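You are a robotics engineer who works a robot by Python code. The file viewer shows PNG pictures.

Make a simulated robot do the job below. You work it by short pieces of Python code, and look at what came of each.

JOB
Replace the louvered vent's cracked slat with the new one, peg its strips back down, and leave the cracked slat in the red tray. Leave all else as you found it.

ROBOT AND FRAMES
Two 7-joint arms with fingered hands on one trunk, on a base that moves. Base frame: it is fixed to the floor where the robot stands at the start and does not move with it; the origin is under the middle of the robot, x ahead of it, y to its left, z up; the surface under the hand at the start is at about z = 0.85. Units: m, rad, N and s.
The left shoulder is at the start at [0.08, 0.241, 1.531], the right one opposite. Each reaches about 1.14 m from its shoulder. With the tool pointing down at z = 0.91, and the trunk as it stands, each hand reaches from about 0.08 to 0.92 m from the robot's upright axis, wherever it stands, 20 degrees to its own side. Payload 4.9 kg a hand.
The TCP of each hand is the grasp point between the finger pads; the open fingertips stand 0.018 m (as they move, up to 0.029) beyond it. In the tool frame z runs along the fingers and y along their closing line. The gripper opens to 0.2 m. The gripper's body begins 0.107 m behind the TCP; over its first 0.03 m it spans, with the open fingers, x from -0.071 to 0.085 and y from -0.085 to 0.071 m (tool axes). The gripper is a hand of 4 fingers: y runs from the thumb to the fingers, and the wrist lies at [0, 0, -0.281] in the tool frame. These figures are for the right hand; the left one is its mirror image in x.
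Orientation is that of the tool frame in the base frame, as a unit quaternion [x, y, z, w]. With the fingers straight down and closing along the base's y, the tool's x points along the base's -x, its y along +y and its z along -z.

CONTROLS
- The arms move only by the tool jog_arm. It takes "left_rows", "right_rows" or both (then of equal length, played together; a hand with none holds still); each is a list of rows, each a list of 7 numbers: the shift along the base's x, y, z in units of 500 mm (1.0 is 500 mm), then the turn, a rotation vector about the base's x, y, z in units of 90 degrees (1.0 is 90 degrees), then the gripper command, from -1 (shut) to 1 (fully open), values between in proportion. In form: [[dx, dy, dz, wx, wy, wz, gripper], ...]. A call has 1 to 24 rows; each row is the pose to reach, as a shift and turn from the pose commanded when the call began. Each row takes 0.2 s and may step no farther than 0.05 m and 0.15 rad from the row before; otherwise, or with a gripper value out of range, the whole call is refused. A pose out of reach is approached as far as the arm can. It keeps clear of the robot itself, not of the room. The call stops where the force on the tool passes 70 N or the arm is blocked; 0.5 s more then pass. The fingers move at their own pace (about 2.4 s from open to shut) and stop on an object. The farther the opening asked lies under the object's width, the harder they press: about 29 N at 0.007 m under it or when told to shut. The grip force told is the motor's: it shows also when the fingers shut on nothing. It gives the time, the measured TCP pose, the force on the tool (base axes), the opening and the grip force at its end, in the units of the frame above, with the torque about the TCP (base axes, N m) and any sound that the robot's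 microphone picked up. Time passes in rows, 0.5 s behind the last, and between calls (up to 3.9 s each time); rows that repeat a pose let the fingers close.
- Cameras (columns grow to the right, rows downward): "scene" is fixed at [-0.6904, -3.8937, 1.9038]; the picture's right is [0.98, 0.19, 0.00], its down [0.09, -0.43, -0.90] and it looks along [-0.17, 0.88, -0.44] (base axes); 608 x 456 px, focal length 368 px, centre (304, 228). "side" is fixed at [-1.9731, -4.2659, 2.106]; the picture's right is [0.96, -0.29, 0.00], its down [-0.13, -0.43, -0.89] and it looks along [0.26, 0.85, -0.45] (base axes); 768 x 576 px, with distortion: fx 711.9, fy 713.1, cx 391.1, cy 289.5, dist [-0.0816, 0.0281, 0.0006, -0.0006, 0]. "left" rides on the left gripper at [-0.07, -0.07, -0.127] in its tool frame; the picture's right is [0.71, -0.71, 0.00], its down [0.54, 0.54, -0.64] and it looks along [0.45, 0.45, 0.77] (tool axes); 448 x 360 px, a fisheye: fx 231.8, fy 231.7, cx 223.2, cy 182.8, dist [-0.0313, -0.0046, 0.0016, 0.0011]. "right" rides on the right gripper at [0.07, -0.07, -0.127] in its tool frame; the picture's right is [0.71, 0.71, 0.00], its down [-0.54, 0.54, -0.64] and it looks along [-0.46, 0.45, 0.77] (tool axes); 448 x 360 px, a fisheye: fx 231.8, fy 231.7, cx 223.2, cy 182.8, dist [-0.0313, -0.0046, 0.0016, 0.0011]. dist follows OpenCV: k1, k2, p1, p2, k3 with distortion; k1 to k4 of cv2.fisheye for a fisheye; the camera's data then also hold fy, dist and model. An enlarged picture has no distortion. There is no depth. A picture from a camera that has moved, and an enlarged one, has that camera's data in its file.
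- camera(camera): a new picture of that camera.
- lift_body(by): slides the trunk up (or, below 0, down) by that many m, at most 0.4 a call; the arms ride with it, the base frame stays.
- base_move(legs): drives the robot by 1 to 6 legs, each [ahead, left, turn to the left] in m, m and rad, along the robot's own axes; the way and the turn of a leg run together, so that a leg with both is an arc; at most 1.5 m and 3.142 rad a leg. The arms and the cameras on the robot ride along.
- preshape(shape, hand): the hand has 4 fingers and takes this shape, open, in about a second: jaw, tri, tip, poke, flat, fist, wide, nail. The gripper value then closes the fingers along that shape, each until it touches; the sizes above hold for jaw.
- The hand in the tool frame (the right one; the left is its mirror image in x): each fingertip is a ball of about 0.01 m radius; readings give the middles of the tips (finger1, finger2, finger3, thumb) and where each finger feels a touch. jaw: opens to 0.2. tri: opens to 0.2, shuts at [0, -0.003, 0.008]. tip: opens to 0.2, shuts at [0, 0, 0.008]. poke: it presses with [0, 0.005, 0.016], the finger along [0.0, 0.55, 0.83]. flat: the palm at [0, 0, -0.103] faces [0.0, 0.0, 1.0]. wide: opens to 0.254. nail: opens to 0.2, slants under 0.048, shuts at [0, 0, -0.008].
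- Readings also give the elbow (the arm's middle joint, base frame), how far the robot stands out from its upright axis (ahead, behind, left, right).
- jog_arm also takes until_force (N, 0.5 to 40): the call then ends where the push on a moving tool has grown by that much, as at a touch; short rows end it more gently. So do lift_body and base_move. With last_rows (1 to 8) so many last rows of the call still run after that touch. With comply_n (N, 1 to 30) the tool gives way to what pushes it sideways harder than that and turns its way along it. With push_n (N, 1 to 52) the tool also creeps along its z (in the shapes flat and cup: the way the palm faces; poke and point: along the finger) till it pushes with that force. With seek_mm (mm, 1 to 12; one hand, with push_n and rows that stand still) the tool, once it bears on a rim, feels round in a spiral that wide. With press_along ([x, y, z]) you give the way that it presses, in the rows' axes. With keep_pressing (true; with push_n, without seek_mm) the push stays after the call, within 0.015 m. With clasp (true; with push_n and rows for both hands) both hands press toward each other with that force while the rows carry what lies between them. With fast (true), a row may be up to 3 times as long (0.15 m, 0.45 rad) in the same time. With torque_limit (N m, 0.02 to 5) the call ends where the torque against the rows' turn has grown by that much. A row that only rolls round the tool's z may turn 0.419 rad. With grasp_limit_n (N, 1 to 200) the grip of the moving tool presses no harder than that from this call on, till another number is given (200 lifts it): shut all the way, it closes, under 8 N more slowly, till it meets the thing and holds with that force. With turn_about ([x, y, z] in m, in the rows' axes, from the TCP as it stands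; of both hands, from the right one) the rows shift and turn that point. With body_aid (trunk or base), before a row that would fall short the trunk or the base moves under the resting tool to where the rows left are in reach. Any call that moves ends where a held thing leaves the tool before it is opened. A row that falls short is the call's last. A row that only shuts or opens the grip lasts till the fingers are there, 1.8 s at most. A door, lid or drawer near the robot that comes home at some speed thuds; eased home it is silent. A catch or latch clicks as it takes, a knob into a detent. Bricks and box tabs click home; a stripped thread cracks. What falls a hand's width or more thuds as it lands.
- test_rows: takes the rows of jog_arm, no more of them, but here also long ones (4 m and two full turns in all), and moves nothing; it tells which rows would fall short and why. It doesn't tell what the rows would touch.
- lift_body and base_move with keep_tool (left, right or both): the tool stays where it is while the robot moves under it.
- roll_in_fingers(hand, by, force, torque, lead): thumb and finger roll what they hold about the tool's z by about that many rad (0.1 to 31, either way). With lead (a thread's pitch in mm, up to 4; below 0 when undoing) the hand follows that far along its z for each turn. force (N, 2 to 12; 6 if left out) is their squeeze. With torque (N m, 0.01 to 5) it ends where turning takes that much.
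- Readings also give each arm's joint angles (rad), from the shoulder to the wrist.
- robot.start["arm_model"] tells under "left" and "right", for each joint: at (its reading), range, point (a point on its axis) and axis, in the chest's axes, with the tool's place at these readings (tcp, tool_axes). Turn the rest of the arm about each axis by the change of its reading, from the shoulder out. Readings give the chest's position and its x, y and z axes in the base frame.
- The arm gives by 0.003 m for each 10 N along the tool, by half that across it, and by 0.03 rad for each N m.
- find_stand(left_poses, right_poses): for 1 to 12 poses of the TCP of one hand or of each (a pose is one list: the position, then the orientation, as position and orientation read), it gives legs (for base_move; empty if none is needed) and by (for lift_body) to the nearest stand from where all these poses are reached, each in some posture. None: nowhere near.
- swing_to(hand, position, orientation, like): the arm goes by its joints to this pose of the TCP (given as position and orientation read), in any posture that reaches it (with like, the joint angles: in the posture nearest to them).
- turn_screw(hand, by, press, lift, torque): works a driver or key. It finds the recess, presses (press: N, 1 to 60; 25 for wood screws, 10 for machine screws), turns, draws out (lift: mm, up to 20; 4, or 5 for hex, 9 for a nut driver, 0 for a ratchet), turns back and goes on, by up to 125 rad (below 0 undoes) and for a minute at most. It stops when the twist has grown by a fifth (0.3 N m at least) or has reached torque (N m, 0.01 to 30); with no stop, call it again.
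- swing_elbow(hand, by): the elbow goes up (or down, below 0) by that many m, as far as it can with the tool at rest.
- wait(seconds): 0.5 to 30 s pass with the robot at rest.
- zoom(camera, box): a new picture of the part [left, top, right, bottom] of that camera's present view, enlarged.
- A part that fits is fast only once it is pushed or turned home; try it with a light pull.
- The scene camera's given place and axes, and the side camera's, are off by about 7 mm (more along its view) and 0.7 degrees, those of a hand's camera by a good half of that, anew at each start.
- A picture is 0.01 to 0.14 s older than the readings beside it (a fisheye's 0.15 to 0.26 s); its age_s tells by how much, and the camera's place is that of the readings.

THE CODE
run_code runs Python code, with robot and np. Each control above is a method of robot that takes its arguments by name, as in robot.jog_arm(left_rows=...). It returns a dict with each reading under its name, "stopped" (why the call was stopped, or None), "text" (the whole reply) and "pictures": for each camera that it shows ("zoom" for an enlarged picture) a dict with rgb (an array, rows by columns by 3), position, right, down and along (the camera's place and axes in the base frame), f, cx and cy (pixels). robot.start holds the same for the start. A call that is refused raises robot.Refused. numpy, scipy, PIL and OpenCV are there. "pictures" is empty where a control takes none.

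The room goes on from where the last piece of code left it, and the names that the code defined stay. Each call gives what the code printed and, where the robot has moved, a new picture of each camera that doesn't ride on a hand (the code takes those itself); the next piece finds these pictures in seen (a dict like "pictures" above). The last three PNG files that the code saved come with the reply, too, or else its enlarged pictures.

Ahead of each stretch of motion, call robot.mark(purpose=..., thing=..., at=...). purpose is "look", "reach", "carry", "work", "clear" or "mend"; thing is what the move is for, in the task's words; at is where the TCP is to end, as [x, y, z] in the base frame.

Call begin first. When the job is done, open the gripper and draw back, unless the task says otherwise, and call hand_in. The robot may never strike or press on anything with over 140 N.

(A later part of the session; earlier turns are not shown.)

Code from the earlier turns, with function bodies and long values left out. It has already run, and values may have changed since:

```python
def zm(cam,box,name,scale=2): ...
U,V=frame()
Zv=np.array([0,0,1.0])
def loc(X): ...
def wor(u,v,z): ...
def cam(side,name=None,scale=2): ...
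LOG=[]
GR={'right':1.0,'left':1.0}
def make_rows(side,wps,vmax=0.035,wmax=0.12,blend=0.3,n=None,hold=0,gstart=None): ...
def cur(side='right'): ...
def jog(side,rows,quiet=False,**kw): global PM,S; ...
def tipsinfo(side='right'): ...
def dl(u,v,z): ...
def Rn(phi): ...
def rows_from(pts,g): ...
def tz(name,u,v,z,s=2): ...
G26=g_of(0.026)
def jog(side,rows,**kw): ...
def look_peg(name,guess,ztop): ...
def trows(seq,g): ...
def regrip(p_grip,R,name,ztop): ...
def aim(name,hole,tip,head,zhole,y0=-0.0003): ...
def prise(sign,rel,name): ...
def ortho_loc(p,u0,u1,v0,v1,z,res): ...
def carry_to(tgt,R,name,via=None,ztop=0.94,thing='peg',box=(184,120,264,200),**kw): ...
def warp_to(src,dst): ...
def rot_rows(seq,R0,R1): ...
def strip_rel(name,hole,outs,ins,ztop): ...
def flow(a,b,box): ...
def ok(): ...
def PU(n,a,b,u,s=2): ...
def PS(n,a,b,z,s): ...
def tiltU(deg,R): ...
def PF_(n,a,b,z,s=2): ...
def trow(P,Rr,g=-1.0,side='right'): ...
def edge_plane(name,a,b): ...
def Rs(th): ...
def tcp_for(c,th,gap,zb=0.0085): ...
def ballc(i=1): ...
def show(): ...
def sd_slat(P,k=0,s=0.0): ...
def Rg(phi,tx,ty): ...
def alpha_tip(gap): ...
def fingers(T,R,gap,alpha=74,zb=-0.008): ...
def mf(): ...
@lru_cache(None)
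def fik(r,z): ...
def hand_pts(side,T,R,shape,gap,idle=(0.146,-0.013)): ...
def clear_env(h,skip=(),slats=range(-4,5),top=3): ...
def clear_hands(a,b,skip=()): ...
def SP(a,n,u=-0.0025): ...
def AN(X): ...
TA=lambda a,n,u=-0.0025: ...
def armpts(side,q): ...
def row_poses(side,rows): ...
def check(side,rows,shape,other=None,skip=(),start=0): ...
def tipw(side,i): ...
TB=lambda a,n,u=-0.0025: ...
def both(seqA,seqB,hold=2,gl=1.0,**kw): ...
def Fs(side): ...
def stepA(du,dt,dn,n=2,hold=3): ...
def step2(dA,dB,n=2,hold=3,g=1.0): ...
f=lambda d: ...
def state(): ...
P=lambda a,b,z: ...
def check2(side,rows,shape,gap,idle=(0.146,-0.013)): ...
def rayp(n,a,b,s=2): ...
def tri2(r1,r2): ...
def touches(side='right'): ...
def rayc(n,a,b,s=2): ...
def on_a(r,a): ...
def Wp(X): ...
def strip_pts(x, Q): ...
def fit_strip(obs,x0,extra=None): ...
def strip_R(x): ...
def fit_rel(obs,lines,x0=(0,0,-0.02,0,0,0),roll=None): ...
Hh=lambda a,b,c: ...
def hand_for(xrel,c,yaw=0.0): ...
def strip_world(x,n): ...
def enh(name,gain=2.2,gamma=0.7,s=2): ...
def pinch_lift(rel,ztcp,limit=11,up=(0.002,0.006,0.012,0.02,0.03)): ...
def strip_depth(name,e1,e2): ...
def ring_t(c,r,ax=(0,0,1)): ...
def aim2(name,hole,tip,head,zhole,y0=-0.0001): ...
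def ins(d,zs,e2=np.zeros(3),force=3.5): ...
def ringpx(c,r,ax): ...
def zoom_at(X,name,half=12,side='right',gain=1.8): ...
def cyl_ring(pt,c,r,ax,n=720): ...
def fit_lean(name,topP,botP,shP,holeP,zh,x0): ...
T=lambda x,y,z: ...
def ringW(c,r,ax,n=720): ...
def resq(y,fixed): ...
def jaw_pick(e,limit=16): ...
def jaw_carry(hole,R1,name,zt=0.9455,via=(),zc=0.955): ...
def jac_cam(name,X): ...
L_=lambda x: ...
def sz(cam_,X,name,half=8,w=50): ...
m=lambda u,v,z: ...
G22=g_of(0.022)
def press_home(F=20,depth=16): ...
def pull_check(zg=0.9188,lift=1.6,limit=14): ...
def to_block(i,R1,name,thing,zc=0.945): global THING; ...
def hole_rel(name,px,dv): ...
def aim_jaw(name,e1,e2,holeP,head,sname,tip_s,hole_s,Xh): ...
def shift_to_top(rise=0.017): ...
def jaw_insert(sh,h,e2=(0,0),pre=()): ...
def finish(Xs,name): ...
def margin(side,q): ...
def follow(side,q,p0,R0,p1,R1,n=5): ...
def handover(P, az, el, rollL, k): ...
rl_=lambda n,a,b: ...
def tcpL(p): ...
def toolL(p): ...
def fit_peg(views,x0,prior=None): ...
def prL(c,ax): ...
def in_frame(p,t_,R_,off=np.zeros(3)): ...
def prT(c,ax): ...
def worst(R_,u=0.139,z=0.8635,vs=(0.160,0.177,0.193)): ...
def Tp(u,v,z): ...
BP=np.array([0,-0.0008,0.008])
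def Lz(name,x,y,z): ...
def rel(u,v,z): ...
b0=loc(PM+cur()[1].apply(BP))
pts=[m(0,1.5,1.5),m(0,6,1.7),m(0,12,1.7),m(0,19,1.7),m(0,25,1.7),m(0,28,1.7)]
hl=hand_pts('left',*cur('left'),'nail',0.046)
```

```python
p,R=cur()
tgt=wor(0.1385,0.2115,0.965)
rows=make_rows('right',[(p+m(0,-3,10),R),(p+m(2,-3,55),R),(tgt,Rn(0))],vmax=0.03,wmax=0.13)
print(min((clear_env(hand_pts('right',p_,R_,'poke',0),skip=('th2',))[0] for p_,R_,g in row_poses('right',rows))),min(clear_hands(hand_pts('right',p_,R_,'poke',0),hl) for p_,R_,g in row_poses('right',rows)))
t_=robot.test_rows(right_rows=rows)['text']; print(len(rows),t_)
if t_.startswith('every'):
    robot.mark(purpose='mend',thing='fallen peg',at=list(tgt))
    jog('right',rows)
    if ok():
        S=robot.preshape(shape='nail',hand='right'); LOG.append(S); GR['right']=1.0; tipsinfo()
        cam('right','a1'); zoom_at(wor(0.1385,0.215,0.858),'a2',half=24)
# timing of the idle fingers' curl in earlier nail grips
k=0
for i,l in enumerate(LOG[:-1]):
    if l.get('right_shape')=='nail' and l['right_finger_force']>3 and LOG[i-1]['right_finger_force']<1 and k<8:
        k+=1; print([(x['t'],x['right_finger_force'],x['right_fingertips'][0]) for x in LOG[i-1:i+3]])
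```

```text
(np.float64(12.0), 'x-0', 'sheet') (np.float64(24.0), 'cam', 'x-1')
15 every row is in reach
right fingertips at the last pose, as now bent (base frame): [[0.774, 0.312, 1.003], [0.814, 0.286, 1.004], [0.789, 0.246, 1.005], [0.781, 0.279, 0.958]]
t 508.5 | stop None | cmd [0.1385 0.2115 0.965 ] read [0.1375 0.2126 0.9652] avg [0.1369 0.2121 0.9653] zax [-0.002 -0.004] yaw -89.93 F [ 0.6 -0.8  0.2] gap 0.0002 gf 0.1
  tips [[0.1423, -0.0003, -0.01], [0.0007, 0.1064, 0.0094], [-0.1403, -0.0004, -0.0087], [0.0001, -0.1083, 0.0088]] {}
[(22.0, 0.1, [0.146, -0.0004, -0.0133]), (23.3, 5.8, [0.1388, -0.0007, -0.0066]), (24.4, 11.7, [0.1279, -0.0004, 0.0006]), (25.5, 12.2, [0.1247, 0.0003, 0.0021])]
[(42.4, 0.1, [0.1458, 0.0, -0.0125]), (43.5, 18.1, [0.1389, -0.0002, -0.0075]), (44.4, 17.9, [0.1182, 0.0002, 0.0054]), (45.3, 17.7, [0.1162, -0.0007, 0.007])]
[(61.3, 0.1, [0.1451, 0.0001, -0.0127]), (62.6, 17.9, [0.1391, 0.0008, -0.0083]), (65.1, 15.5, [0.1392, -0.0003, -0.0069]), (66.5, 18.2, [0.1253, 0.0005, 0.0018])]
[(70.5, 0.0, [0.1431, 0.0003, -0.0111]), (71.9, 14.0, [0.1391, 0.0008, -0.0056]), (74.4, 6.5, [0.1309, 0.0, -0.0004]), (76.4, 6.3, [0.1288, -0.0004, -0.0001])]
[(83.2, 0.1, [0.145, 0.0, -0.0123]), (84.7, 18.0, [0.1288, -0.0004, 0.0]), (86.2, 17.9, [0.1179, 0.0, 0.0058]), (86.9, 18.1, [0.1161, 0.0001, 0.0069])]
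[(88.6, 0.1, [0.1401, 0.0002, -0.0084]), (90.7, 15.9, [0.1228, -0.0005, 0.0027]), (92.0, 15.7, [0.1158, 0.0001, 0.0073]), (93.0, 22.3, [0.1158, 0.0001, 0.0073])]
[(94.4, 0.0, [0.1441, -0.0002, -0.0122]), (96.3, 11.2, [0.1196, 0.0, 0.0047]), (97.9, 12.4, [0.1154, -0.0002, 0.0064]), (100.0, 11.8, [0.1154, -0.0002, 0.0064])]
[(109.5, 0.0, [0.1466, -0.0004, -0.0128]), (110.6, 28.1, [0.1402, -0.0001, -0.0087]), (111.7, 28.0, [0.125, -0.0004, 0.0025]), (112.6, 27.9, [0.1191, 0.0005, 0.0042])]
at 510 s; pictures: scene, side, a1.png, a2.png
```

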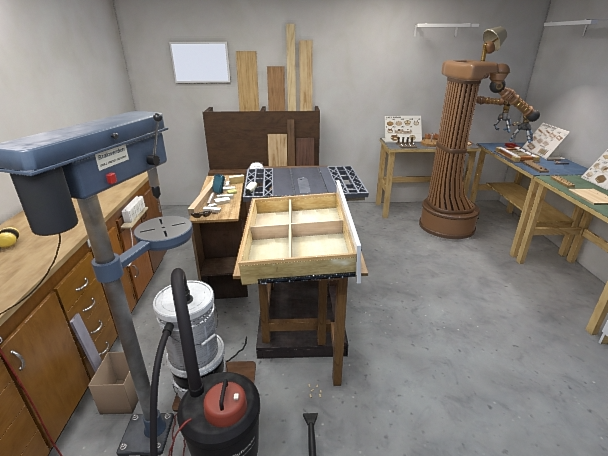

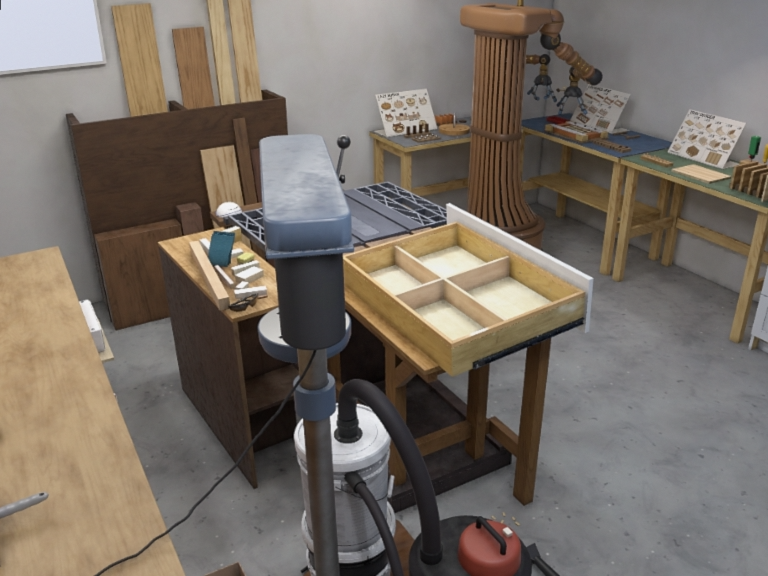

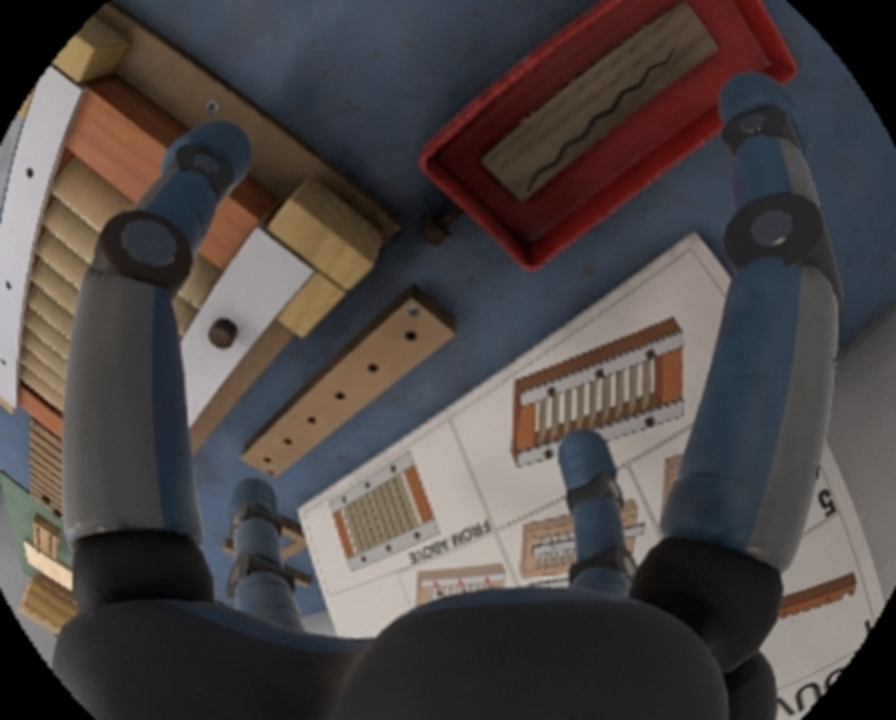

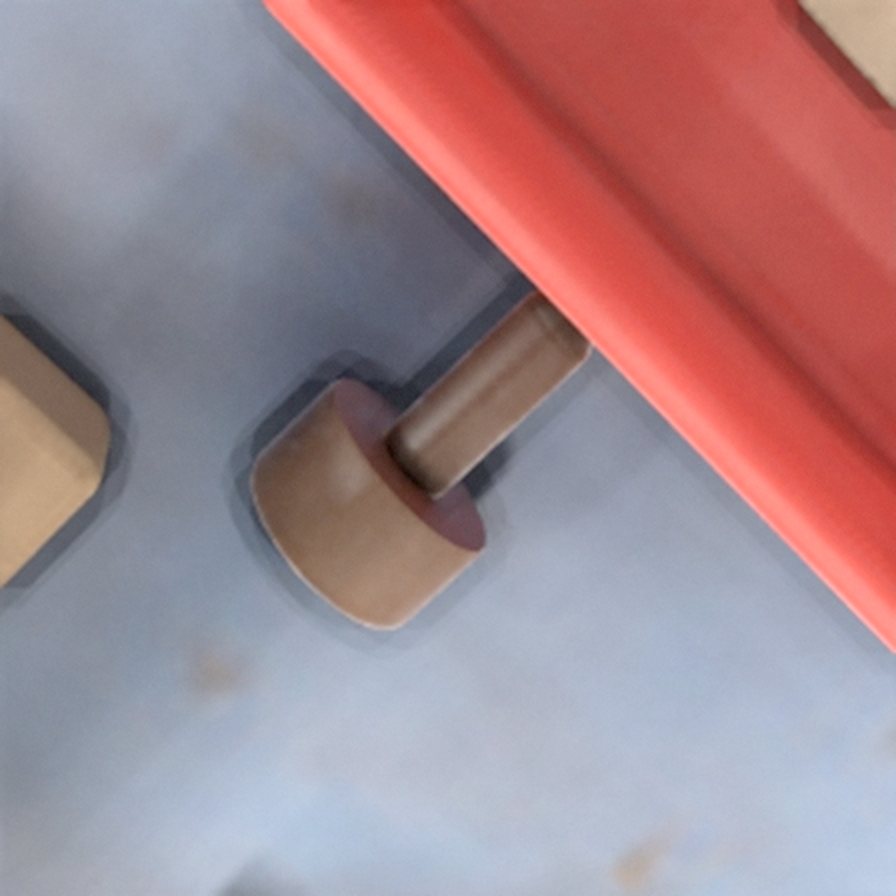

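```python
P=[Lz('a2',*q,0.858) for q in ((340,381),(483,545),(254,472),(393,628),(565,320))]; print(np.array(P))
print('plate corner',Lz('a2',100,485,0.8625))
print('slat',[Lz('a1',*q,0.859) for q in ((482,160),(522,200),(719,48),(685,2))])
print('tray rim',[Lz('a1',*q,0.88) for q in ((420,160),(532,268),(795,75))])
print('block',[Lz('a1',*q,0.8695) for q in ((415,294),(450,335),(241,459))],Lz('a1',410,335,0.8695))
hc=np.mean(P[:4],axis=0); print('head',hc)
tgt=wor(hc[0],hc[1],0.905); p,R=cur()
rows=make_rows('right',[(p-Zv*0.012,R,G26),(tgt+Zv*0.003,R)],n=10); fin=list(rows[-1]); fin[2]-=0.003/0.5; rows+=[fin]*3
for i,(p_,R_,g) in enumerate(row_poses('right',rows)):
    g_=max(0.026,0.2-0.083*0.2*(i+1)); print(i,round(p_[2],3),round(g_,3),clear_env(hand_pts('right',p_,R_,'nail',g_),top=1))
```

```text
[[0.1286 0.2134 0.858 ]
 [0.1446 0.212  0.858 ]
 [0.1289 0.2041 0.858 ]
 [0.1445 0.2027 0.858 ]
 [0.1367 0.2278 0.858 ]]
plate corner [0.1207 0.1972 0.8625]
slat [array([0.1238, 0.2544, 0.859 ]), array([0.1545, 0.2547, 0.859 ]), array([0.1535, 0.4002, 0.859 ]), array([0.1225, 0.3988, 0.859 ])]
tray rim [array([0.0989, 0.237 , 0.88  ]), array([0.1792, 0.2368, 0.88  ]), array([0.182 , 0.4275, 0.88  ])]
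block [array([0.1518, 0.1765, 0.8695]), array([0.1859, 0.1704, 0.8695]), array([ 0.1523, -0.0455,  0.8695])] [0.1691 0.1534 0.8695]
head [0.1367 0.2081 0.858 ]
0 0.962 0.183 [(np.float64(42.4), 'f22', 'sheet')]
1 0.956 0.167 [(np.float64(47.0), 'f22', 'sheet')]
2 0.95 0.15 [(np.float64(40.1), 'th2', 'cbFL')]
3 0.943 0.134 [(np.float64(32.1), 'th2', 'cbFL')]
4 0.937 0.117 [(np.float64(25.5), 'th2', 'cbFL')]
5 0.93 0.1 [(np.float64(20.1), 'th2', 'cbFL')]
6 0.924 0.084 [(np.float64(18.6), 'th2', 'cbFL')]
7 0.917 0.067 [(np.float64(17.2), 'th2', 'cbFL')]
8 0.911 0.051 [(np.float64(15.9), 'th2', 'cbFL')]
9 0.908 0.034 [(np.float64(14.5), 'th2', 'cbFL')]
10 0.905 0.026 [(np.float64(12.5), 'th2', 'cbFL')]
11 0.905 0.026 [(np.float64(12.5), 'th2', 'cbFL')]
12 0.905 0.026 [(np.float64(12.5), 'th2', 'cbFL')]
at 510 s; pictures: none, as the robot has not moved
```

```python
robot.mark(purpose='mend',thing='fallen peg',at=list(tgt))
jog('right',rows); tipsinfo(); cam('right','a1'); zoom_at(wor(0.1375,0.21,0.858),'a2',half=30)
```

```text
t 512.6 | stop None | cmd [0.1367 0.2081 0.905 ] read [0.1383 0.2071 0.9068] avg [0.1379 0.2073 0.9066] zax [-0.002 -0.004] yaw -89.93 F [-0.4  0.7  0.1] gap 0.0284 gf 3.3
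  tips [[0.1455, -0.0002, -0.0129], [0.0002, 0.0232, -0.008], [-0.1398, 0.0005, -0.0078], [-0.0002, -0.0244, -0.0077]] {'left_mean force': [0.06, 0.39, -0.18], 'right_mean force': [-0.37, -0.23, -0.02]}
at 513 s; pictures: scene, side, a1.png, a2.png
```

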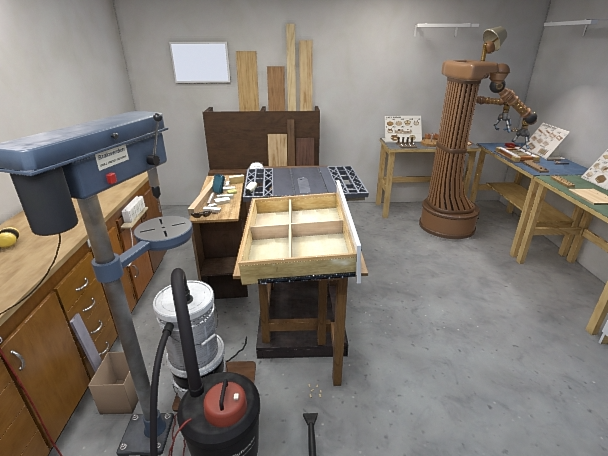

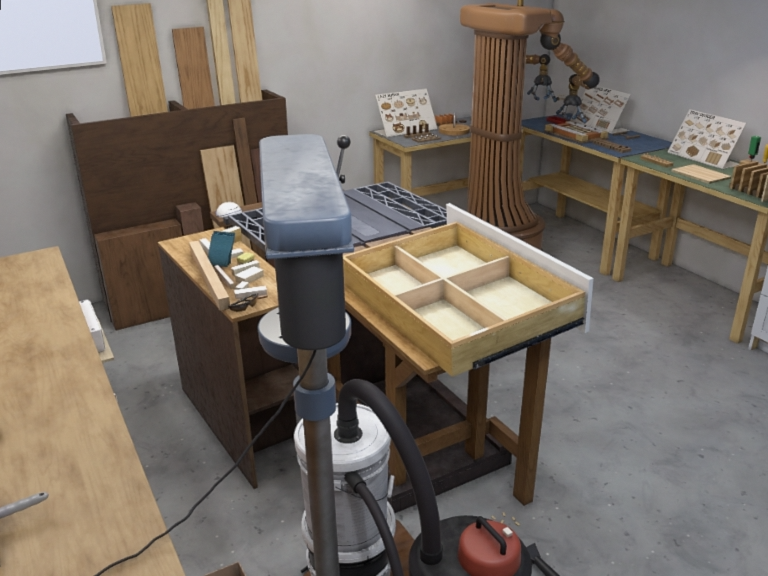

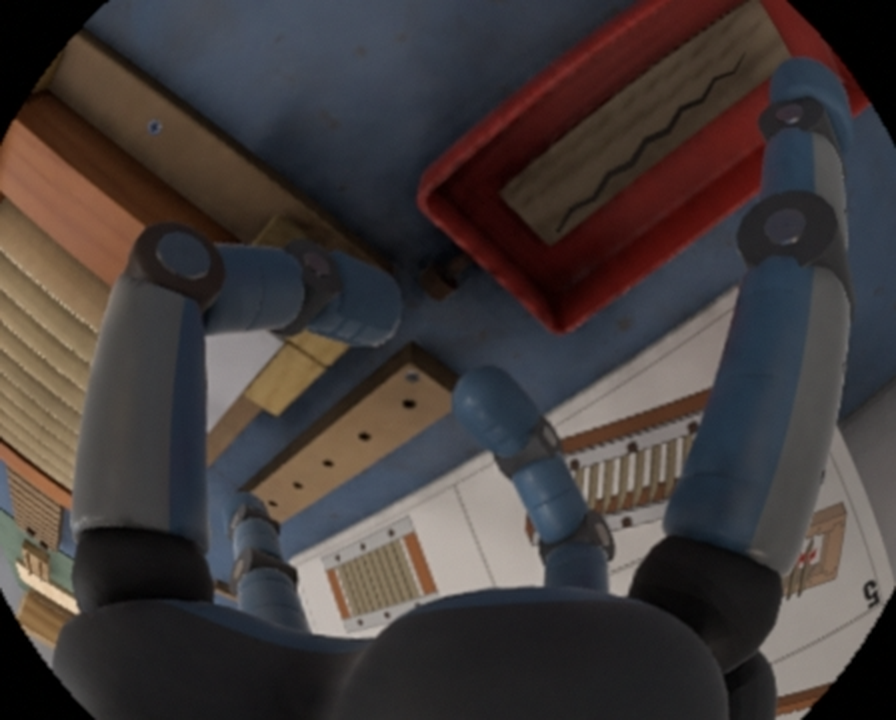

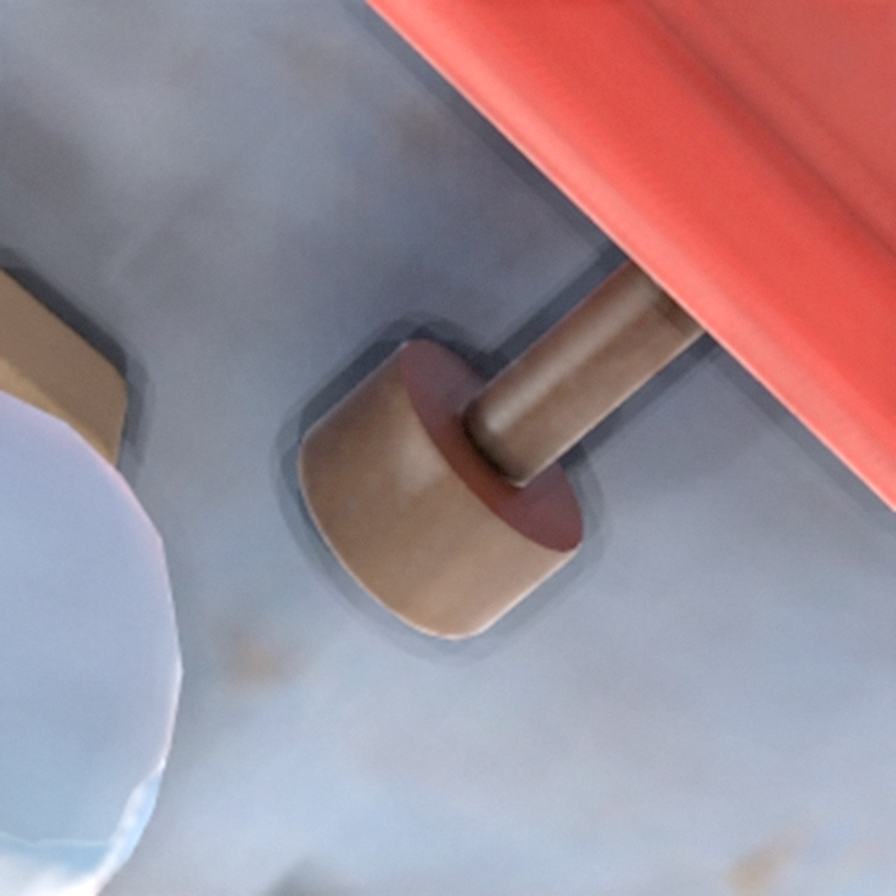

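```python
R=cur()[1]; zt=0.906-0.8579
def RL(name,q,zt): x=R.apply(tz(name,q[0],q[1],zt)); return np.array([x@U,x@V,x[2]])*1e3
P=np.array([RL('a2',q,zt) for q in ((410,341),(577,546),(303,447),(468,636))]); print(P.round(2),P.mean(0).round(2))
print('shank',RL('a2',(470,412),zt),RL('a2',(523,484),zt),RL('a2',(630,260),zt),RL('a2',(703,332),zt))
print('plate corner foot',RL('a2',(126,385),0.906-0.85))
print('slat',[RL('a1',q,0.906-0.859).round(1) for q in ((500,190),(552,245),(790,55))])
print('block',[RL('a1',q,0.906-0.8695).round(1) for q in ((408,360),(240,492))])
pc=P.mean(0)
for z in (0.854,0.856):
    h=hand_pts('right',wor(0.1238+(pc[0]-RL('a2',(126,385),0.056)[0])*1e-3,0.196+(pc[1]-RL('a2',(126,385),0.056)[1])*1e-3,z),R,'nail',0.026); print(z,[(float(a),b,c) for a,b,c in clear_env(h,top=7)])
```

```text
[[ -7.2    6.28 -48.1 ]
 [  9.56   3.68 -48.1 ]
 [ -6.87  -3.23 -48.1 ]
 [  9.4   -5.61 -48.1 ]] [  1.22   0.28 -48.1 ]
shank [ -1.4782   5.495  -48.1   ] [  4.179    4.3389 -48.1   ] [ -1.8502  18.8838 -48.1   ] [  4.4384  18.7994 -48.1   ]
plate corner foot [-14.7582 -11.2746 -56.    ]
slat [array([-12.5,  47.6, -47. ]), array([ 20.4,  47.5, -47. ]), array([ 16.6, 194. , -47. ])]
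block [array([ 14.9, -33.6, -36.5]), array([   9.9, -203.7,  -36.5])]
0.854 [(-2.0, 'x+2', 'trayB'), (1.6, 'th2', 'plate'), (2.0, 'f22', 'table'), (4.7, 'x-2', 'block'), (5.6, 'th1', 'cbFL'), (12.9, 'f21', 'trayF'), (13.0, 'f21', 'trayR')]
0.856 [(0.0, 'x+2', 'trayB'), (1.7, 'th2', 'plate'), (4.0, 'f22', 'table'), (4.7, 'x-2', 'block'), (5.6, 'th1', 'cbFL'), (12.9, 'f21', 'trayF'), (13.0, 'f21', 'trayR')]
at 513 s; pictures: none, as the robot has not moved
```

```python
p,R=cur(); D=(0.5*p[2]+0.5*PM[2]-0.8555)*1e3; e=(1.9,1.1)
pts=[m(e[0]*0.7,e[1]*0.7,-D*0.2),m(*e,-D*0.55),m(*e,-D*0.82),m(*e,-D+3),m(*e,-D+1),m(*e,-D)]
robot.mark(purpose='mend',thing='fallen peg',at=list(p+pts[-1]))
jog('right',rows_from(pts,G22),until_force=3); tipsinfo(); touches(); zm('right',[184,120,264,200],'a2'); enh('a2',1.8)
```

```text
t 515.3 | stop None | cmd [0.1392 0.2088 0.8551] read [0.1394 0.2083 0.8535] avg [0.1402 0.2088 0.8544] zax [-0.002 -0.001] yaw -90.02 F [ 1.  -0.1  1.2] gap 0.0216 gf 0.1
  tips [[0.1473, 0.0001, -0.0137], [0.0006, 0.0204, -0.0083], [-0.1428, -0.0009, -0.0107], [-0.0001, -0.0216, -0.0078]] {'right_touch': [[0.147, 0.0001, -0.0052], None, None, None]}
  touch [[0.1396, 0.3553, 0.8585], None, None, None]
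at 515 s; pictures: scene, side, a2.png
```

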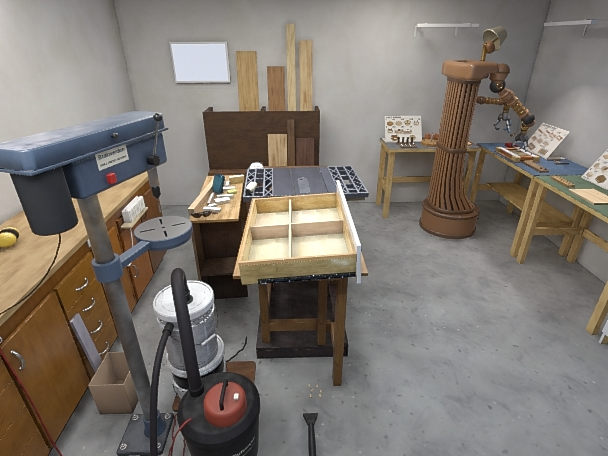

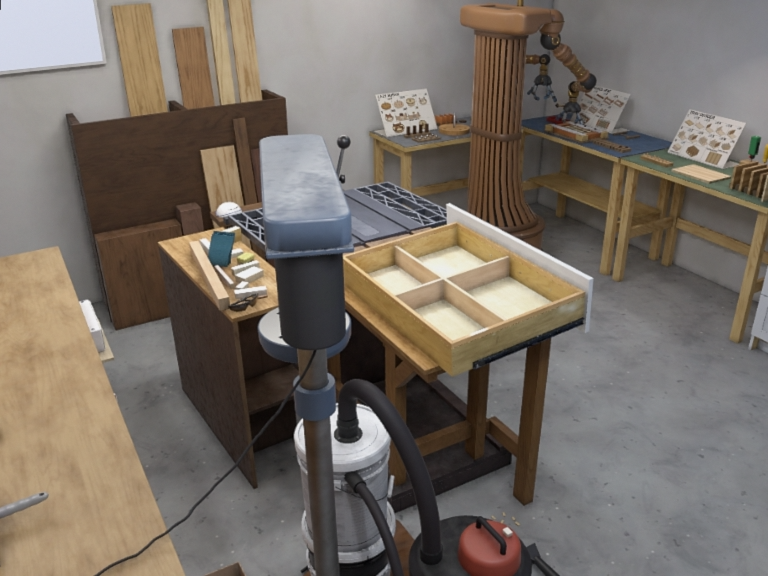

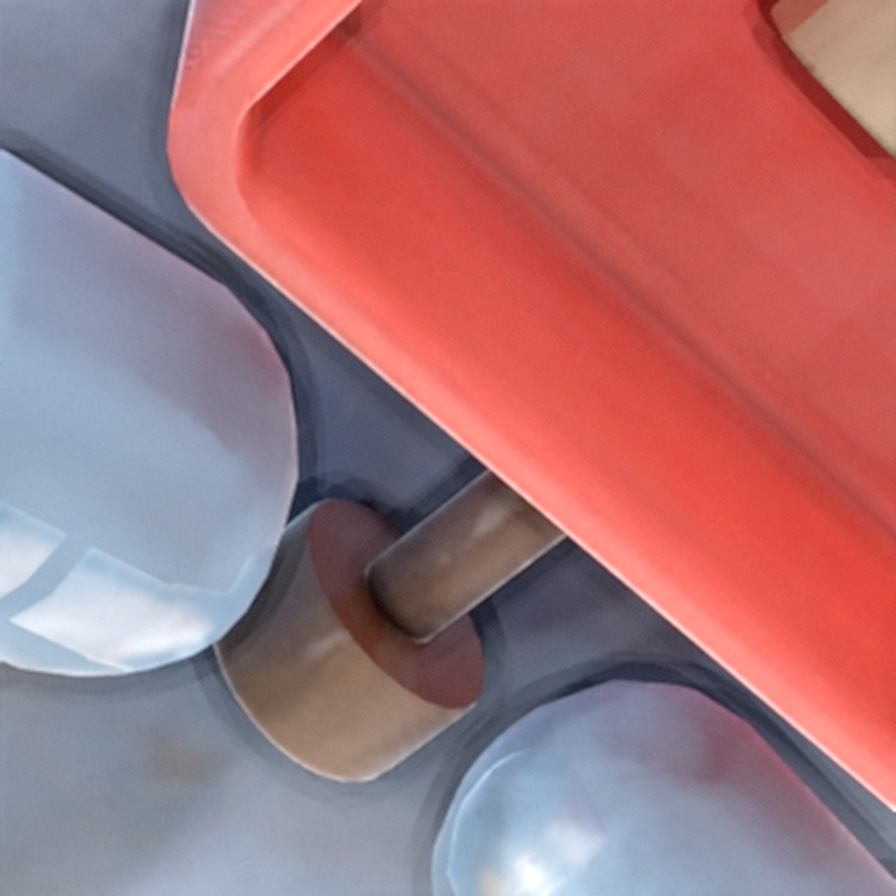

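```python
R=cur()[1]; zt=0.8544-0.8579
P=np.array([RL('a2',q,zt) for q in ((325,499),(472,703),(218,648),(362,781))]); print(P.round(2),P.mean(0).round(2))
pc=P.mean(0)
if abs(pc[1])<2.5 and abs(pc[0])<2.5:
    rows=rows_from([np.zeros(3)],-1.0)+rows_from([m(0,-0.3,2),m(0,-1,8),m(0,-2,18),m(0,-2,32),m(0,-2,46),m(0,-2,58)],-1.0)
    robot.mark(purpose='mend',thing='fallen peg',at=list(cur()[0]+m(0,-2,58)))
    jog('right',rows,grasp_limit_n=9); tipsinfo(); zm('right',[184,120,264,200],'a2'); enh('a2',1.8); cam('right','a1')
```

```text
[[-10.28   6.69   3.5 ]
 [  7.38   1.77   3.5 ]
 [ -7.15  -6.41   3.5 ]
 [  7.07  -8.06   3.5 ]] [-0.75 -1.5   3.5 ]
t 518.0 | stop None | cmd [0.1397 0.2068 0.9127] read [0.1393 0.2072 0.912 ] avg [0.139  0.2073 0.913 ] zax [-0.    -0.003] yaw -90.02 F [ 0.2  0.1 -0.1] gap 0.0117 gf 8.8
  tips [[0.1165, -0.0004, 0.0059], [-0.0002, 0.0151, -0.0094], [-0.1171, -0.001, 0.0065], [0.0, -0.0136, -0.0088]] {'right_touch': [None, [0.0004, 0.0082, -0.0069], None, [-0.0006, -0.0069, -0.007]]}
at 518 s; pictures: scene, side, a2.png, a1.png
```

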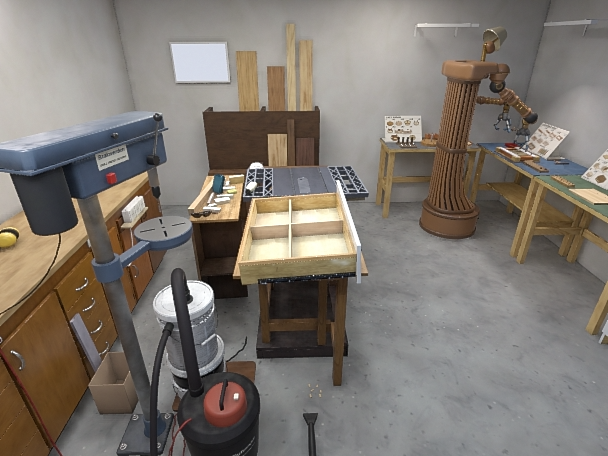

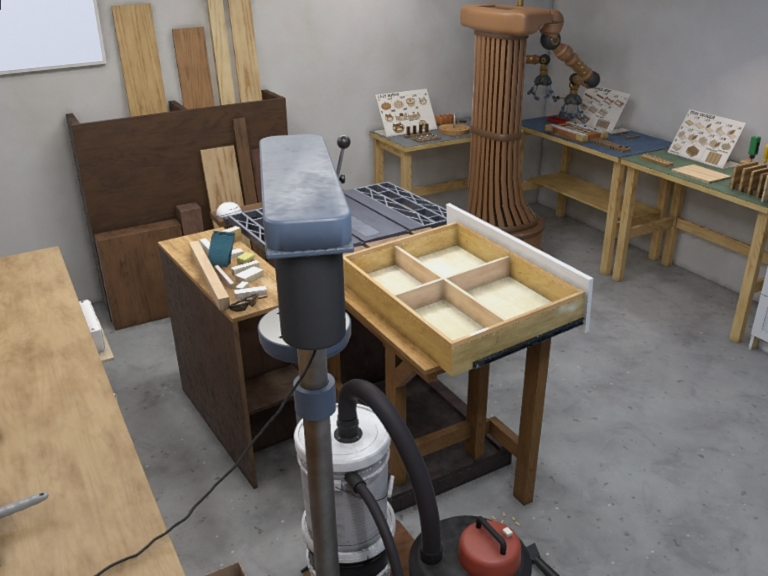

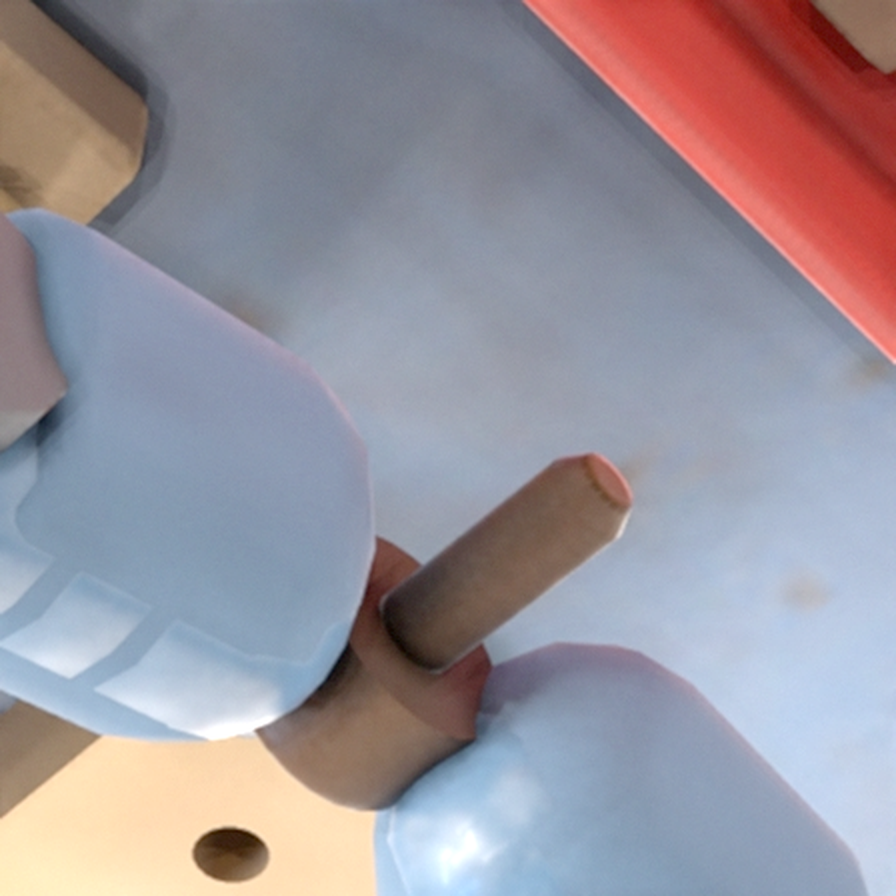

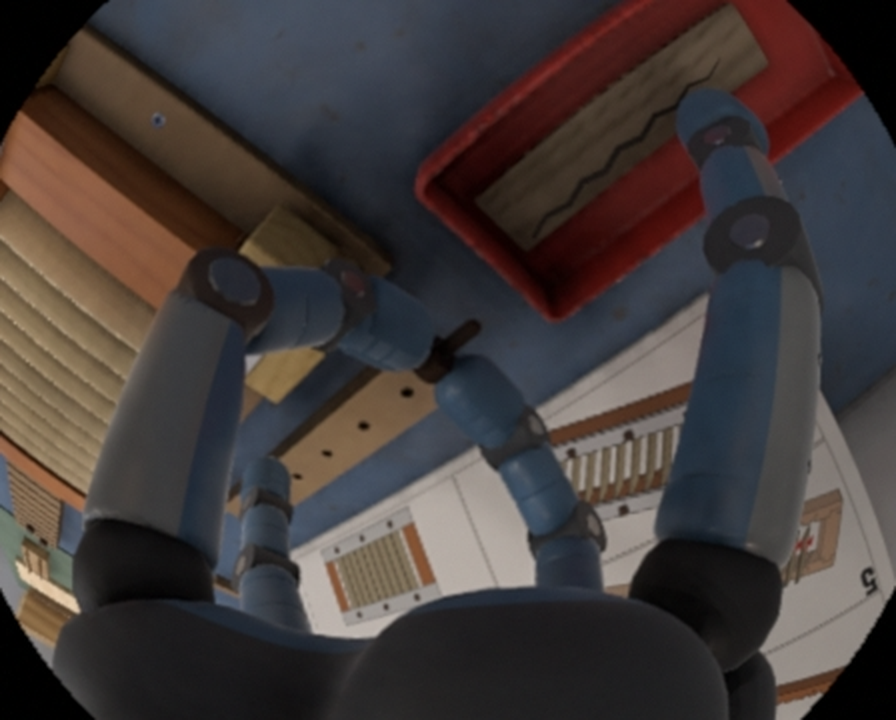

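```python
p,R=cur(); tgt=wor(-0.040,-0.3246,0.886)
rows=make_rows('right',[(wor(0.13,0.19,0.955),Rn(3)),(wor(0.03,-0.08,0.965),Rn(55)),(wor(-0.035,-0.30,0.945),Rn(90)),(tgt+Zv*0.02,Rn(90)),(tgt+Zv*0.003,Rn(90))],vmax=0.04,wmax=0.12); fin=list(rows[-1]); fin[2]-=0.003/0.5; rows+=[fin]*3
print(len(rows),sorted(clear_env(hand_pts('right',p_,R_,'nail',0.012,idle=(0.116,0.007)),top=1)[0] for p_,R_,g in row_poses('right',rows))[:8],min(clear_hands(hand_pts('right',p_,R_,'nail',0.012,idle=(0.116,0.007)),hl) for p_,R_,g in row_poses('right',rows)))
t_=robot.test_rows(right_rows=rows)['text']; print(t_)
```

```text
21 [(np.float64(12.0), 'f22', 'rack'), (np.float64(12.0), 'f22', 'rack'), (np.float64(12.0), 'f22', 'rack'), (np.float64(15.0), 'f22', 'rack'), (np.float64(27.7), 'th2', 'cbFL'), (np.float64(30.9), 'f22', 'rack'), (np.float64(31.4), 'x-2', 'pegfM'), (np.float64(37.3), 'x-2', 'pegfM')] (np.float64(23.2), 'cam', 'x-1')
every row is in reach
right fingertips at the last pose, as now bent (base frame): [[0.841, -0.258, 0.879], [0.732, -0.299, 0.895], [0.614, -0.31, 0.88], [0.725, -0.27, 0.895]]
at 518 s; pictures: scene, side
```

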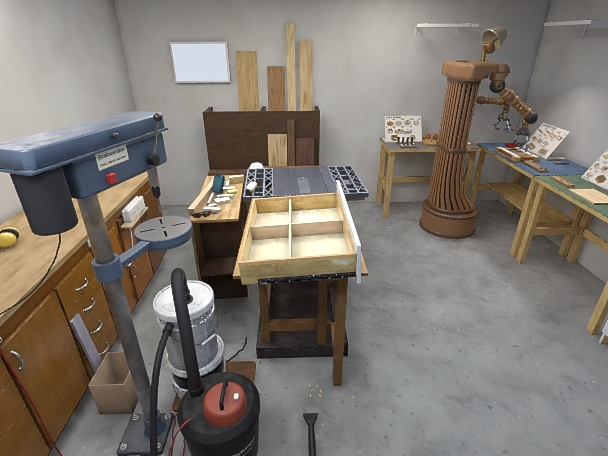

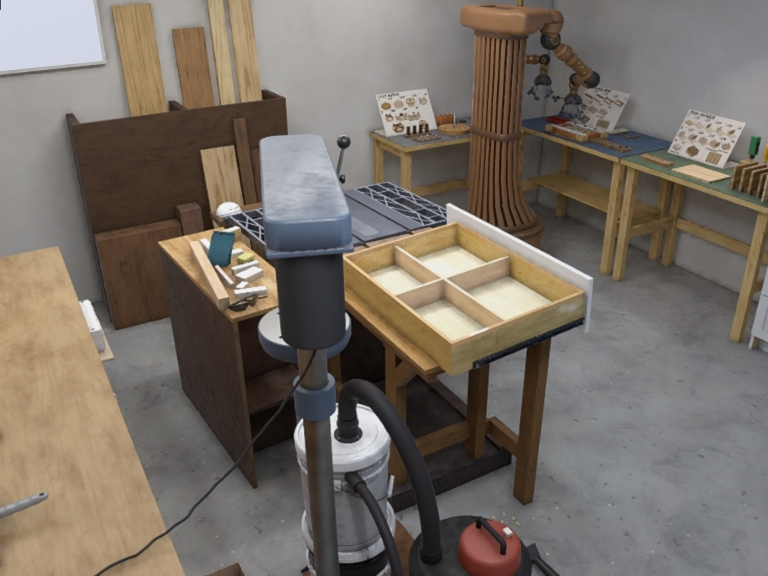

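```python
robot.mark(purpose='mend',thing='fallen peg',at=list(tgt))
jog('right',rows); tipsinfo(); zm('right',[184,120,264,200],'a2'); enh('a2',1.5); cam('right','a1'); sz('side',wor(-0.035,-0.3246,0.884),'a3',half=10,w=90)
```

```text
t 523.0 | stop None | cmd [-0.04   -0.3246  0.886 ] read [-0.0399 -0.3257  0.8862] avg [-0.0404 -0.3251  0.8863] zax [-0.01   0.001] yaw 179.74 F [-0.5  0.8  0.9] gap 0.0117 gf 9.3
  tips [[0.1165, -0.0004, 0.0059], [-0.0002, 0.0151, -0.0094], [-0.1155, -0.0001, 0.0062], [0.0, -0.0136, -0.0088]] {'left_mean force': [0.23, 0.17, 0.02], 'right_mean force': [0.16, -0.08, -0.06], 'right_touch': [None, [-0.0007, 0.0076, -0.005], None, [0.0003, -0.0068, -0.0064]]}
at 523 s; pictures: scene, side, a2.png, a1.png, a3.png
```

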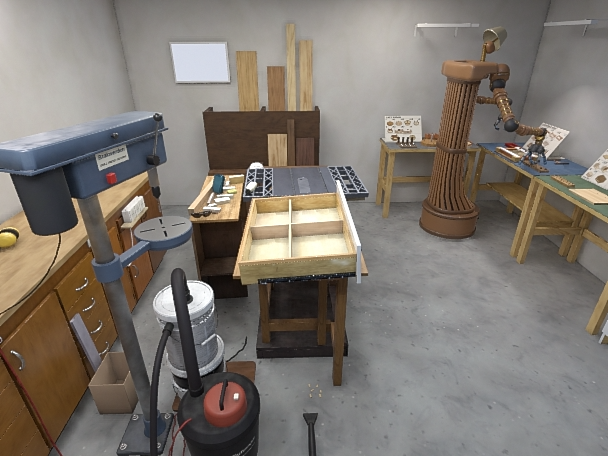

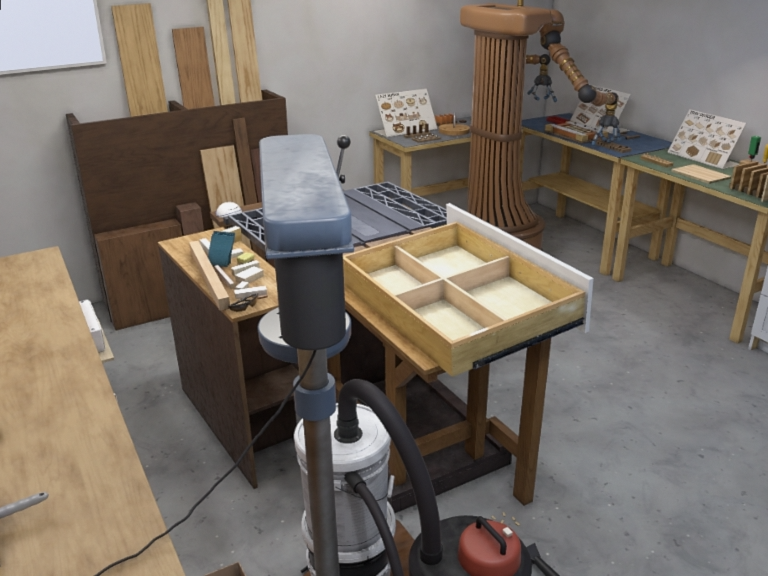

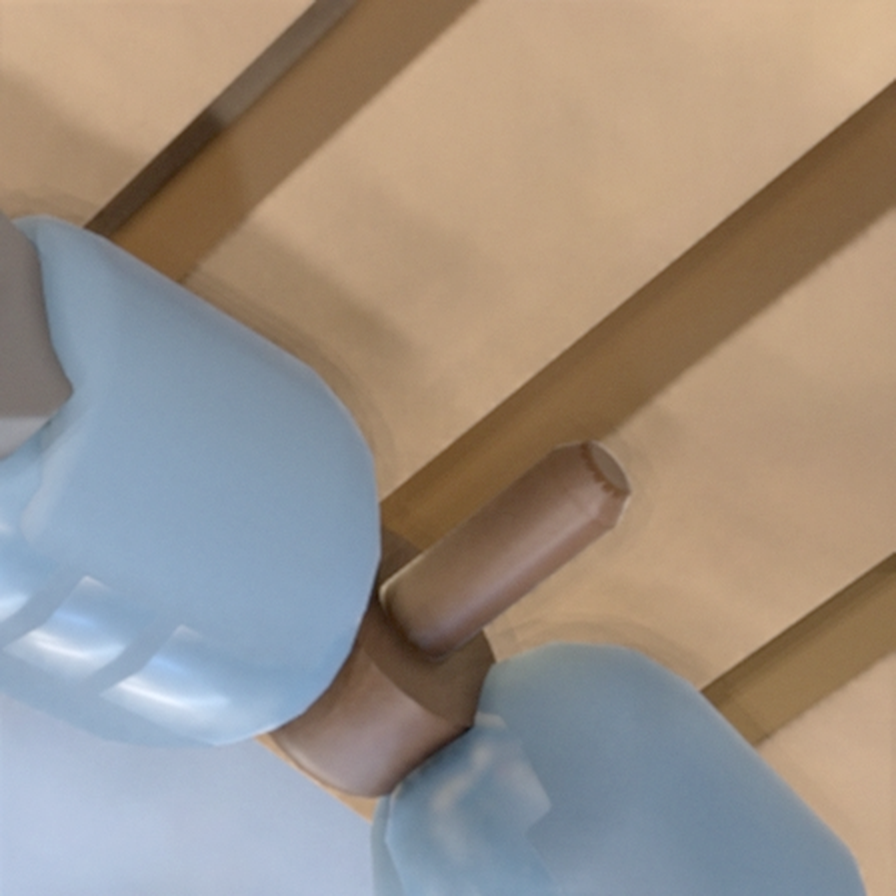

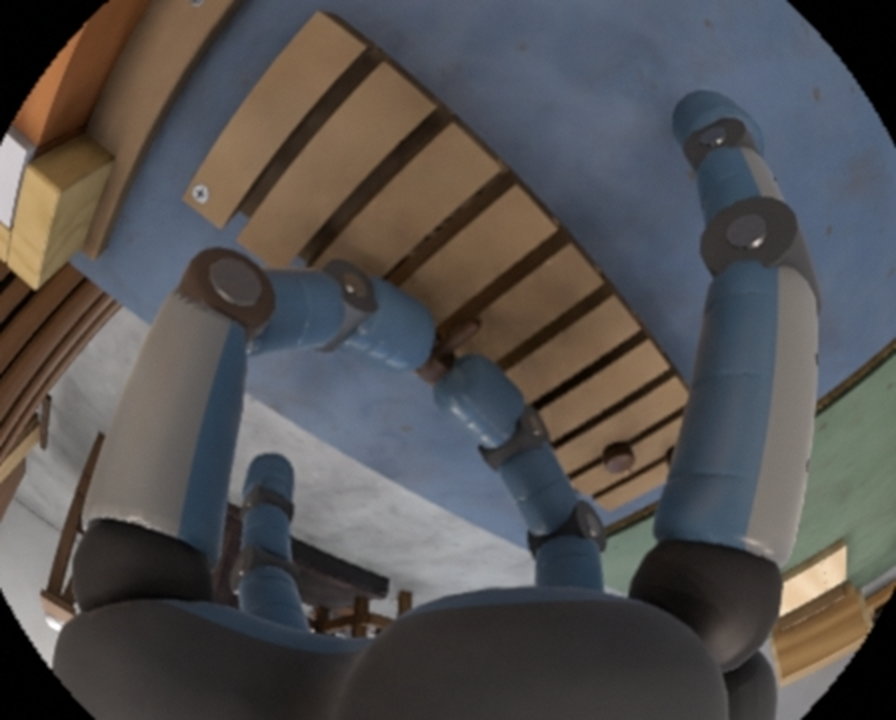

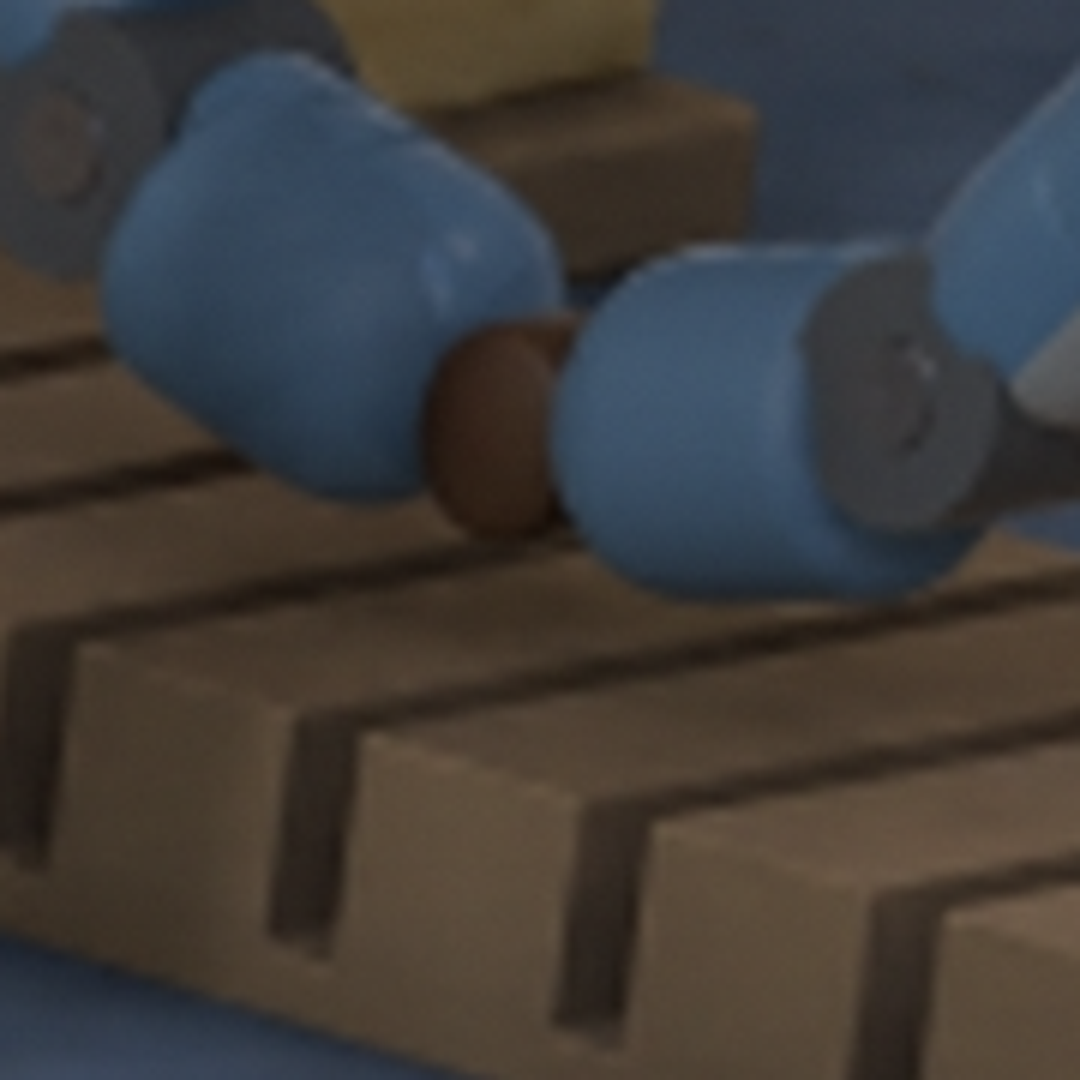

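```python
zt=0.8862-0.872
E=[tz('a2',*q,zt) for q in ((383,499),(896,80),(625,424),(896,199))]; print((np.array(E)*1e3).round(2))
print('prev slot',(np.array([tz('a2',*q,zt) for q in ((85,228),(315,0),(185,282),(480,0))])*1e3).round(2))
for zz in (-0.005,-0.004,-0.003):
    print(zz,'shank',(np.array([tz('a2',*q,zz) for q in ((385,592),(436,657),(553,450),(612,524))])*1e3).round(2).tolist())
```

```text
[[-0.02  0.72 14.2 ]
 [44.3   0.98 14.2 ]
 [15.9   7.89 14.2 ]
 [39.29  7.36 14.2 ]]
prev slot [[  1.6  -27.23  14.2 ]
 [ 23.02 -27.42  14.2 ]
 [  3.15 -20.18  14.2 ]
 [ 29.96 -20.51  14.2 ]]
-0.005 shank [[5.06, -3.61, -5.0], [3.67, 2.2, -5.0], [19.49, -3.99, -5.0], [18.35, 2.38, -5.0]]
-0.004 shank [[4.5, -3.09, -4.0], [3.1, 2.78, -4.0], [19.05, -3.47, -4.0], [17.9, 2.96, -4.0]]
-0.003 shank [[3.95, -2.57, -3.0], [2.53, 3.35, -3.0], [18.61, -2.95, -3.0], [17.45, 3.53, -3.0]]
at 523 s; pictures: none, as the robot has not moved
```

```python
R=cur()[1]; e=R.apply([0,0.0038,0])
pts=[e*0.7-Zv*0.003,e-Zv*0.007,e-Zv*0.0095,e-Zv*0.0108]
robot.mark(purpose='mend',thing='fallen peg',at=list(cur()[0]+pts[-1]))
jog('right',rows_from(pts,-1.0),until_force=2.5); tipsinfo(); zm('right',[184,120,264,200],'a2'); enh('a2',1.5); sz('side',wor(-0.035,-0.3286,0.88),'a3',half=10,w=90)
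```

```text
t 524.6 | stop stopped in row 4 (right hand): the force on the tool changed by as much as was asked; the commanded pose now lies on the row's line, as far along as the tool got | cmd [-0.0402 -0.3287  0.8754] read [-0.0396 -0.3278  0.876 ] avg [-0.0404 -0.3282  0.8773] zax [-0.01   0.001] yaw 179.74 F [-0.7 -0.8  0. ] gap 0.0114 gf 9.3
  tips [[0.1165, -0.0004, 0.0059], [-0.0002, 0.0151, -0.0094], [-0.116, -0.0002, 0.0063], [0.0, -0.0136, -0.0088]] {'right_touch': [None, [-0.0003, 0.0086, -0.0067], None, [-0.0005, -0.0073, -0.0033]]}
at 525 s; pictures: scene, side, a2.png, a3.png
```

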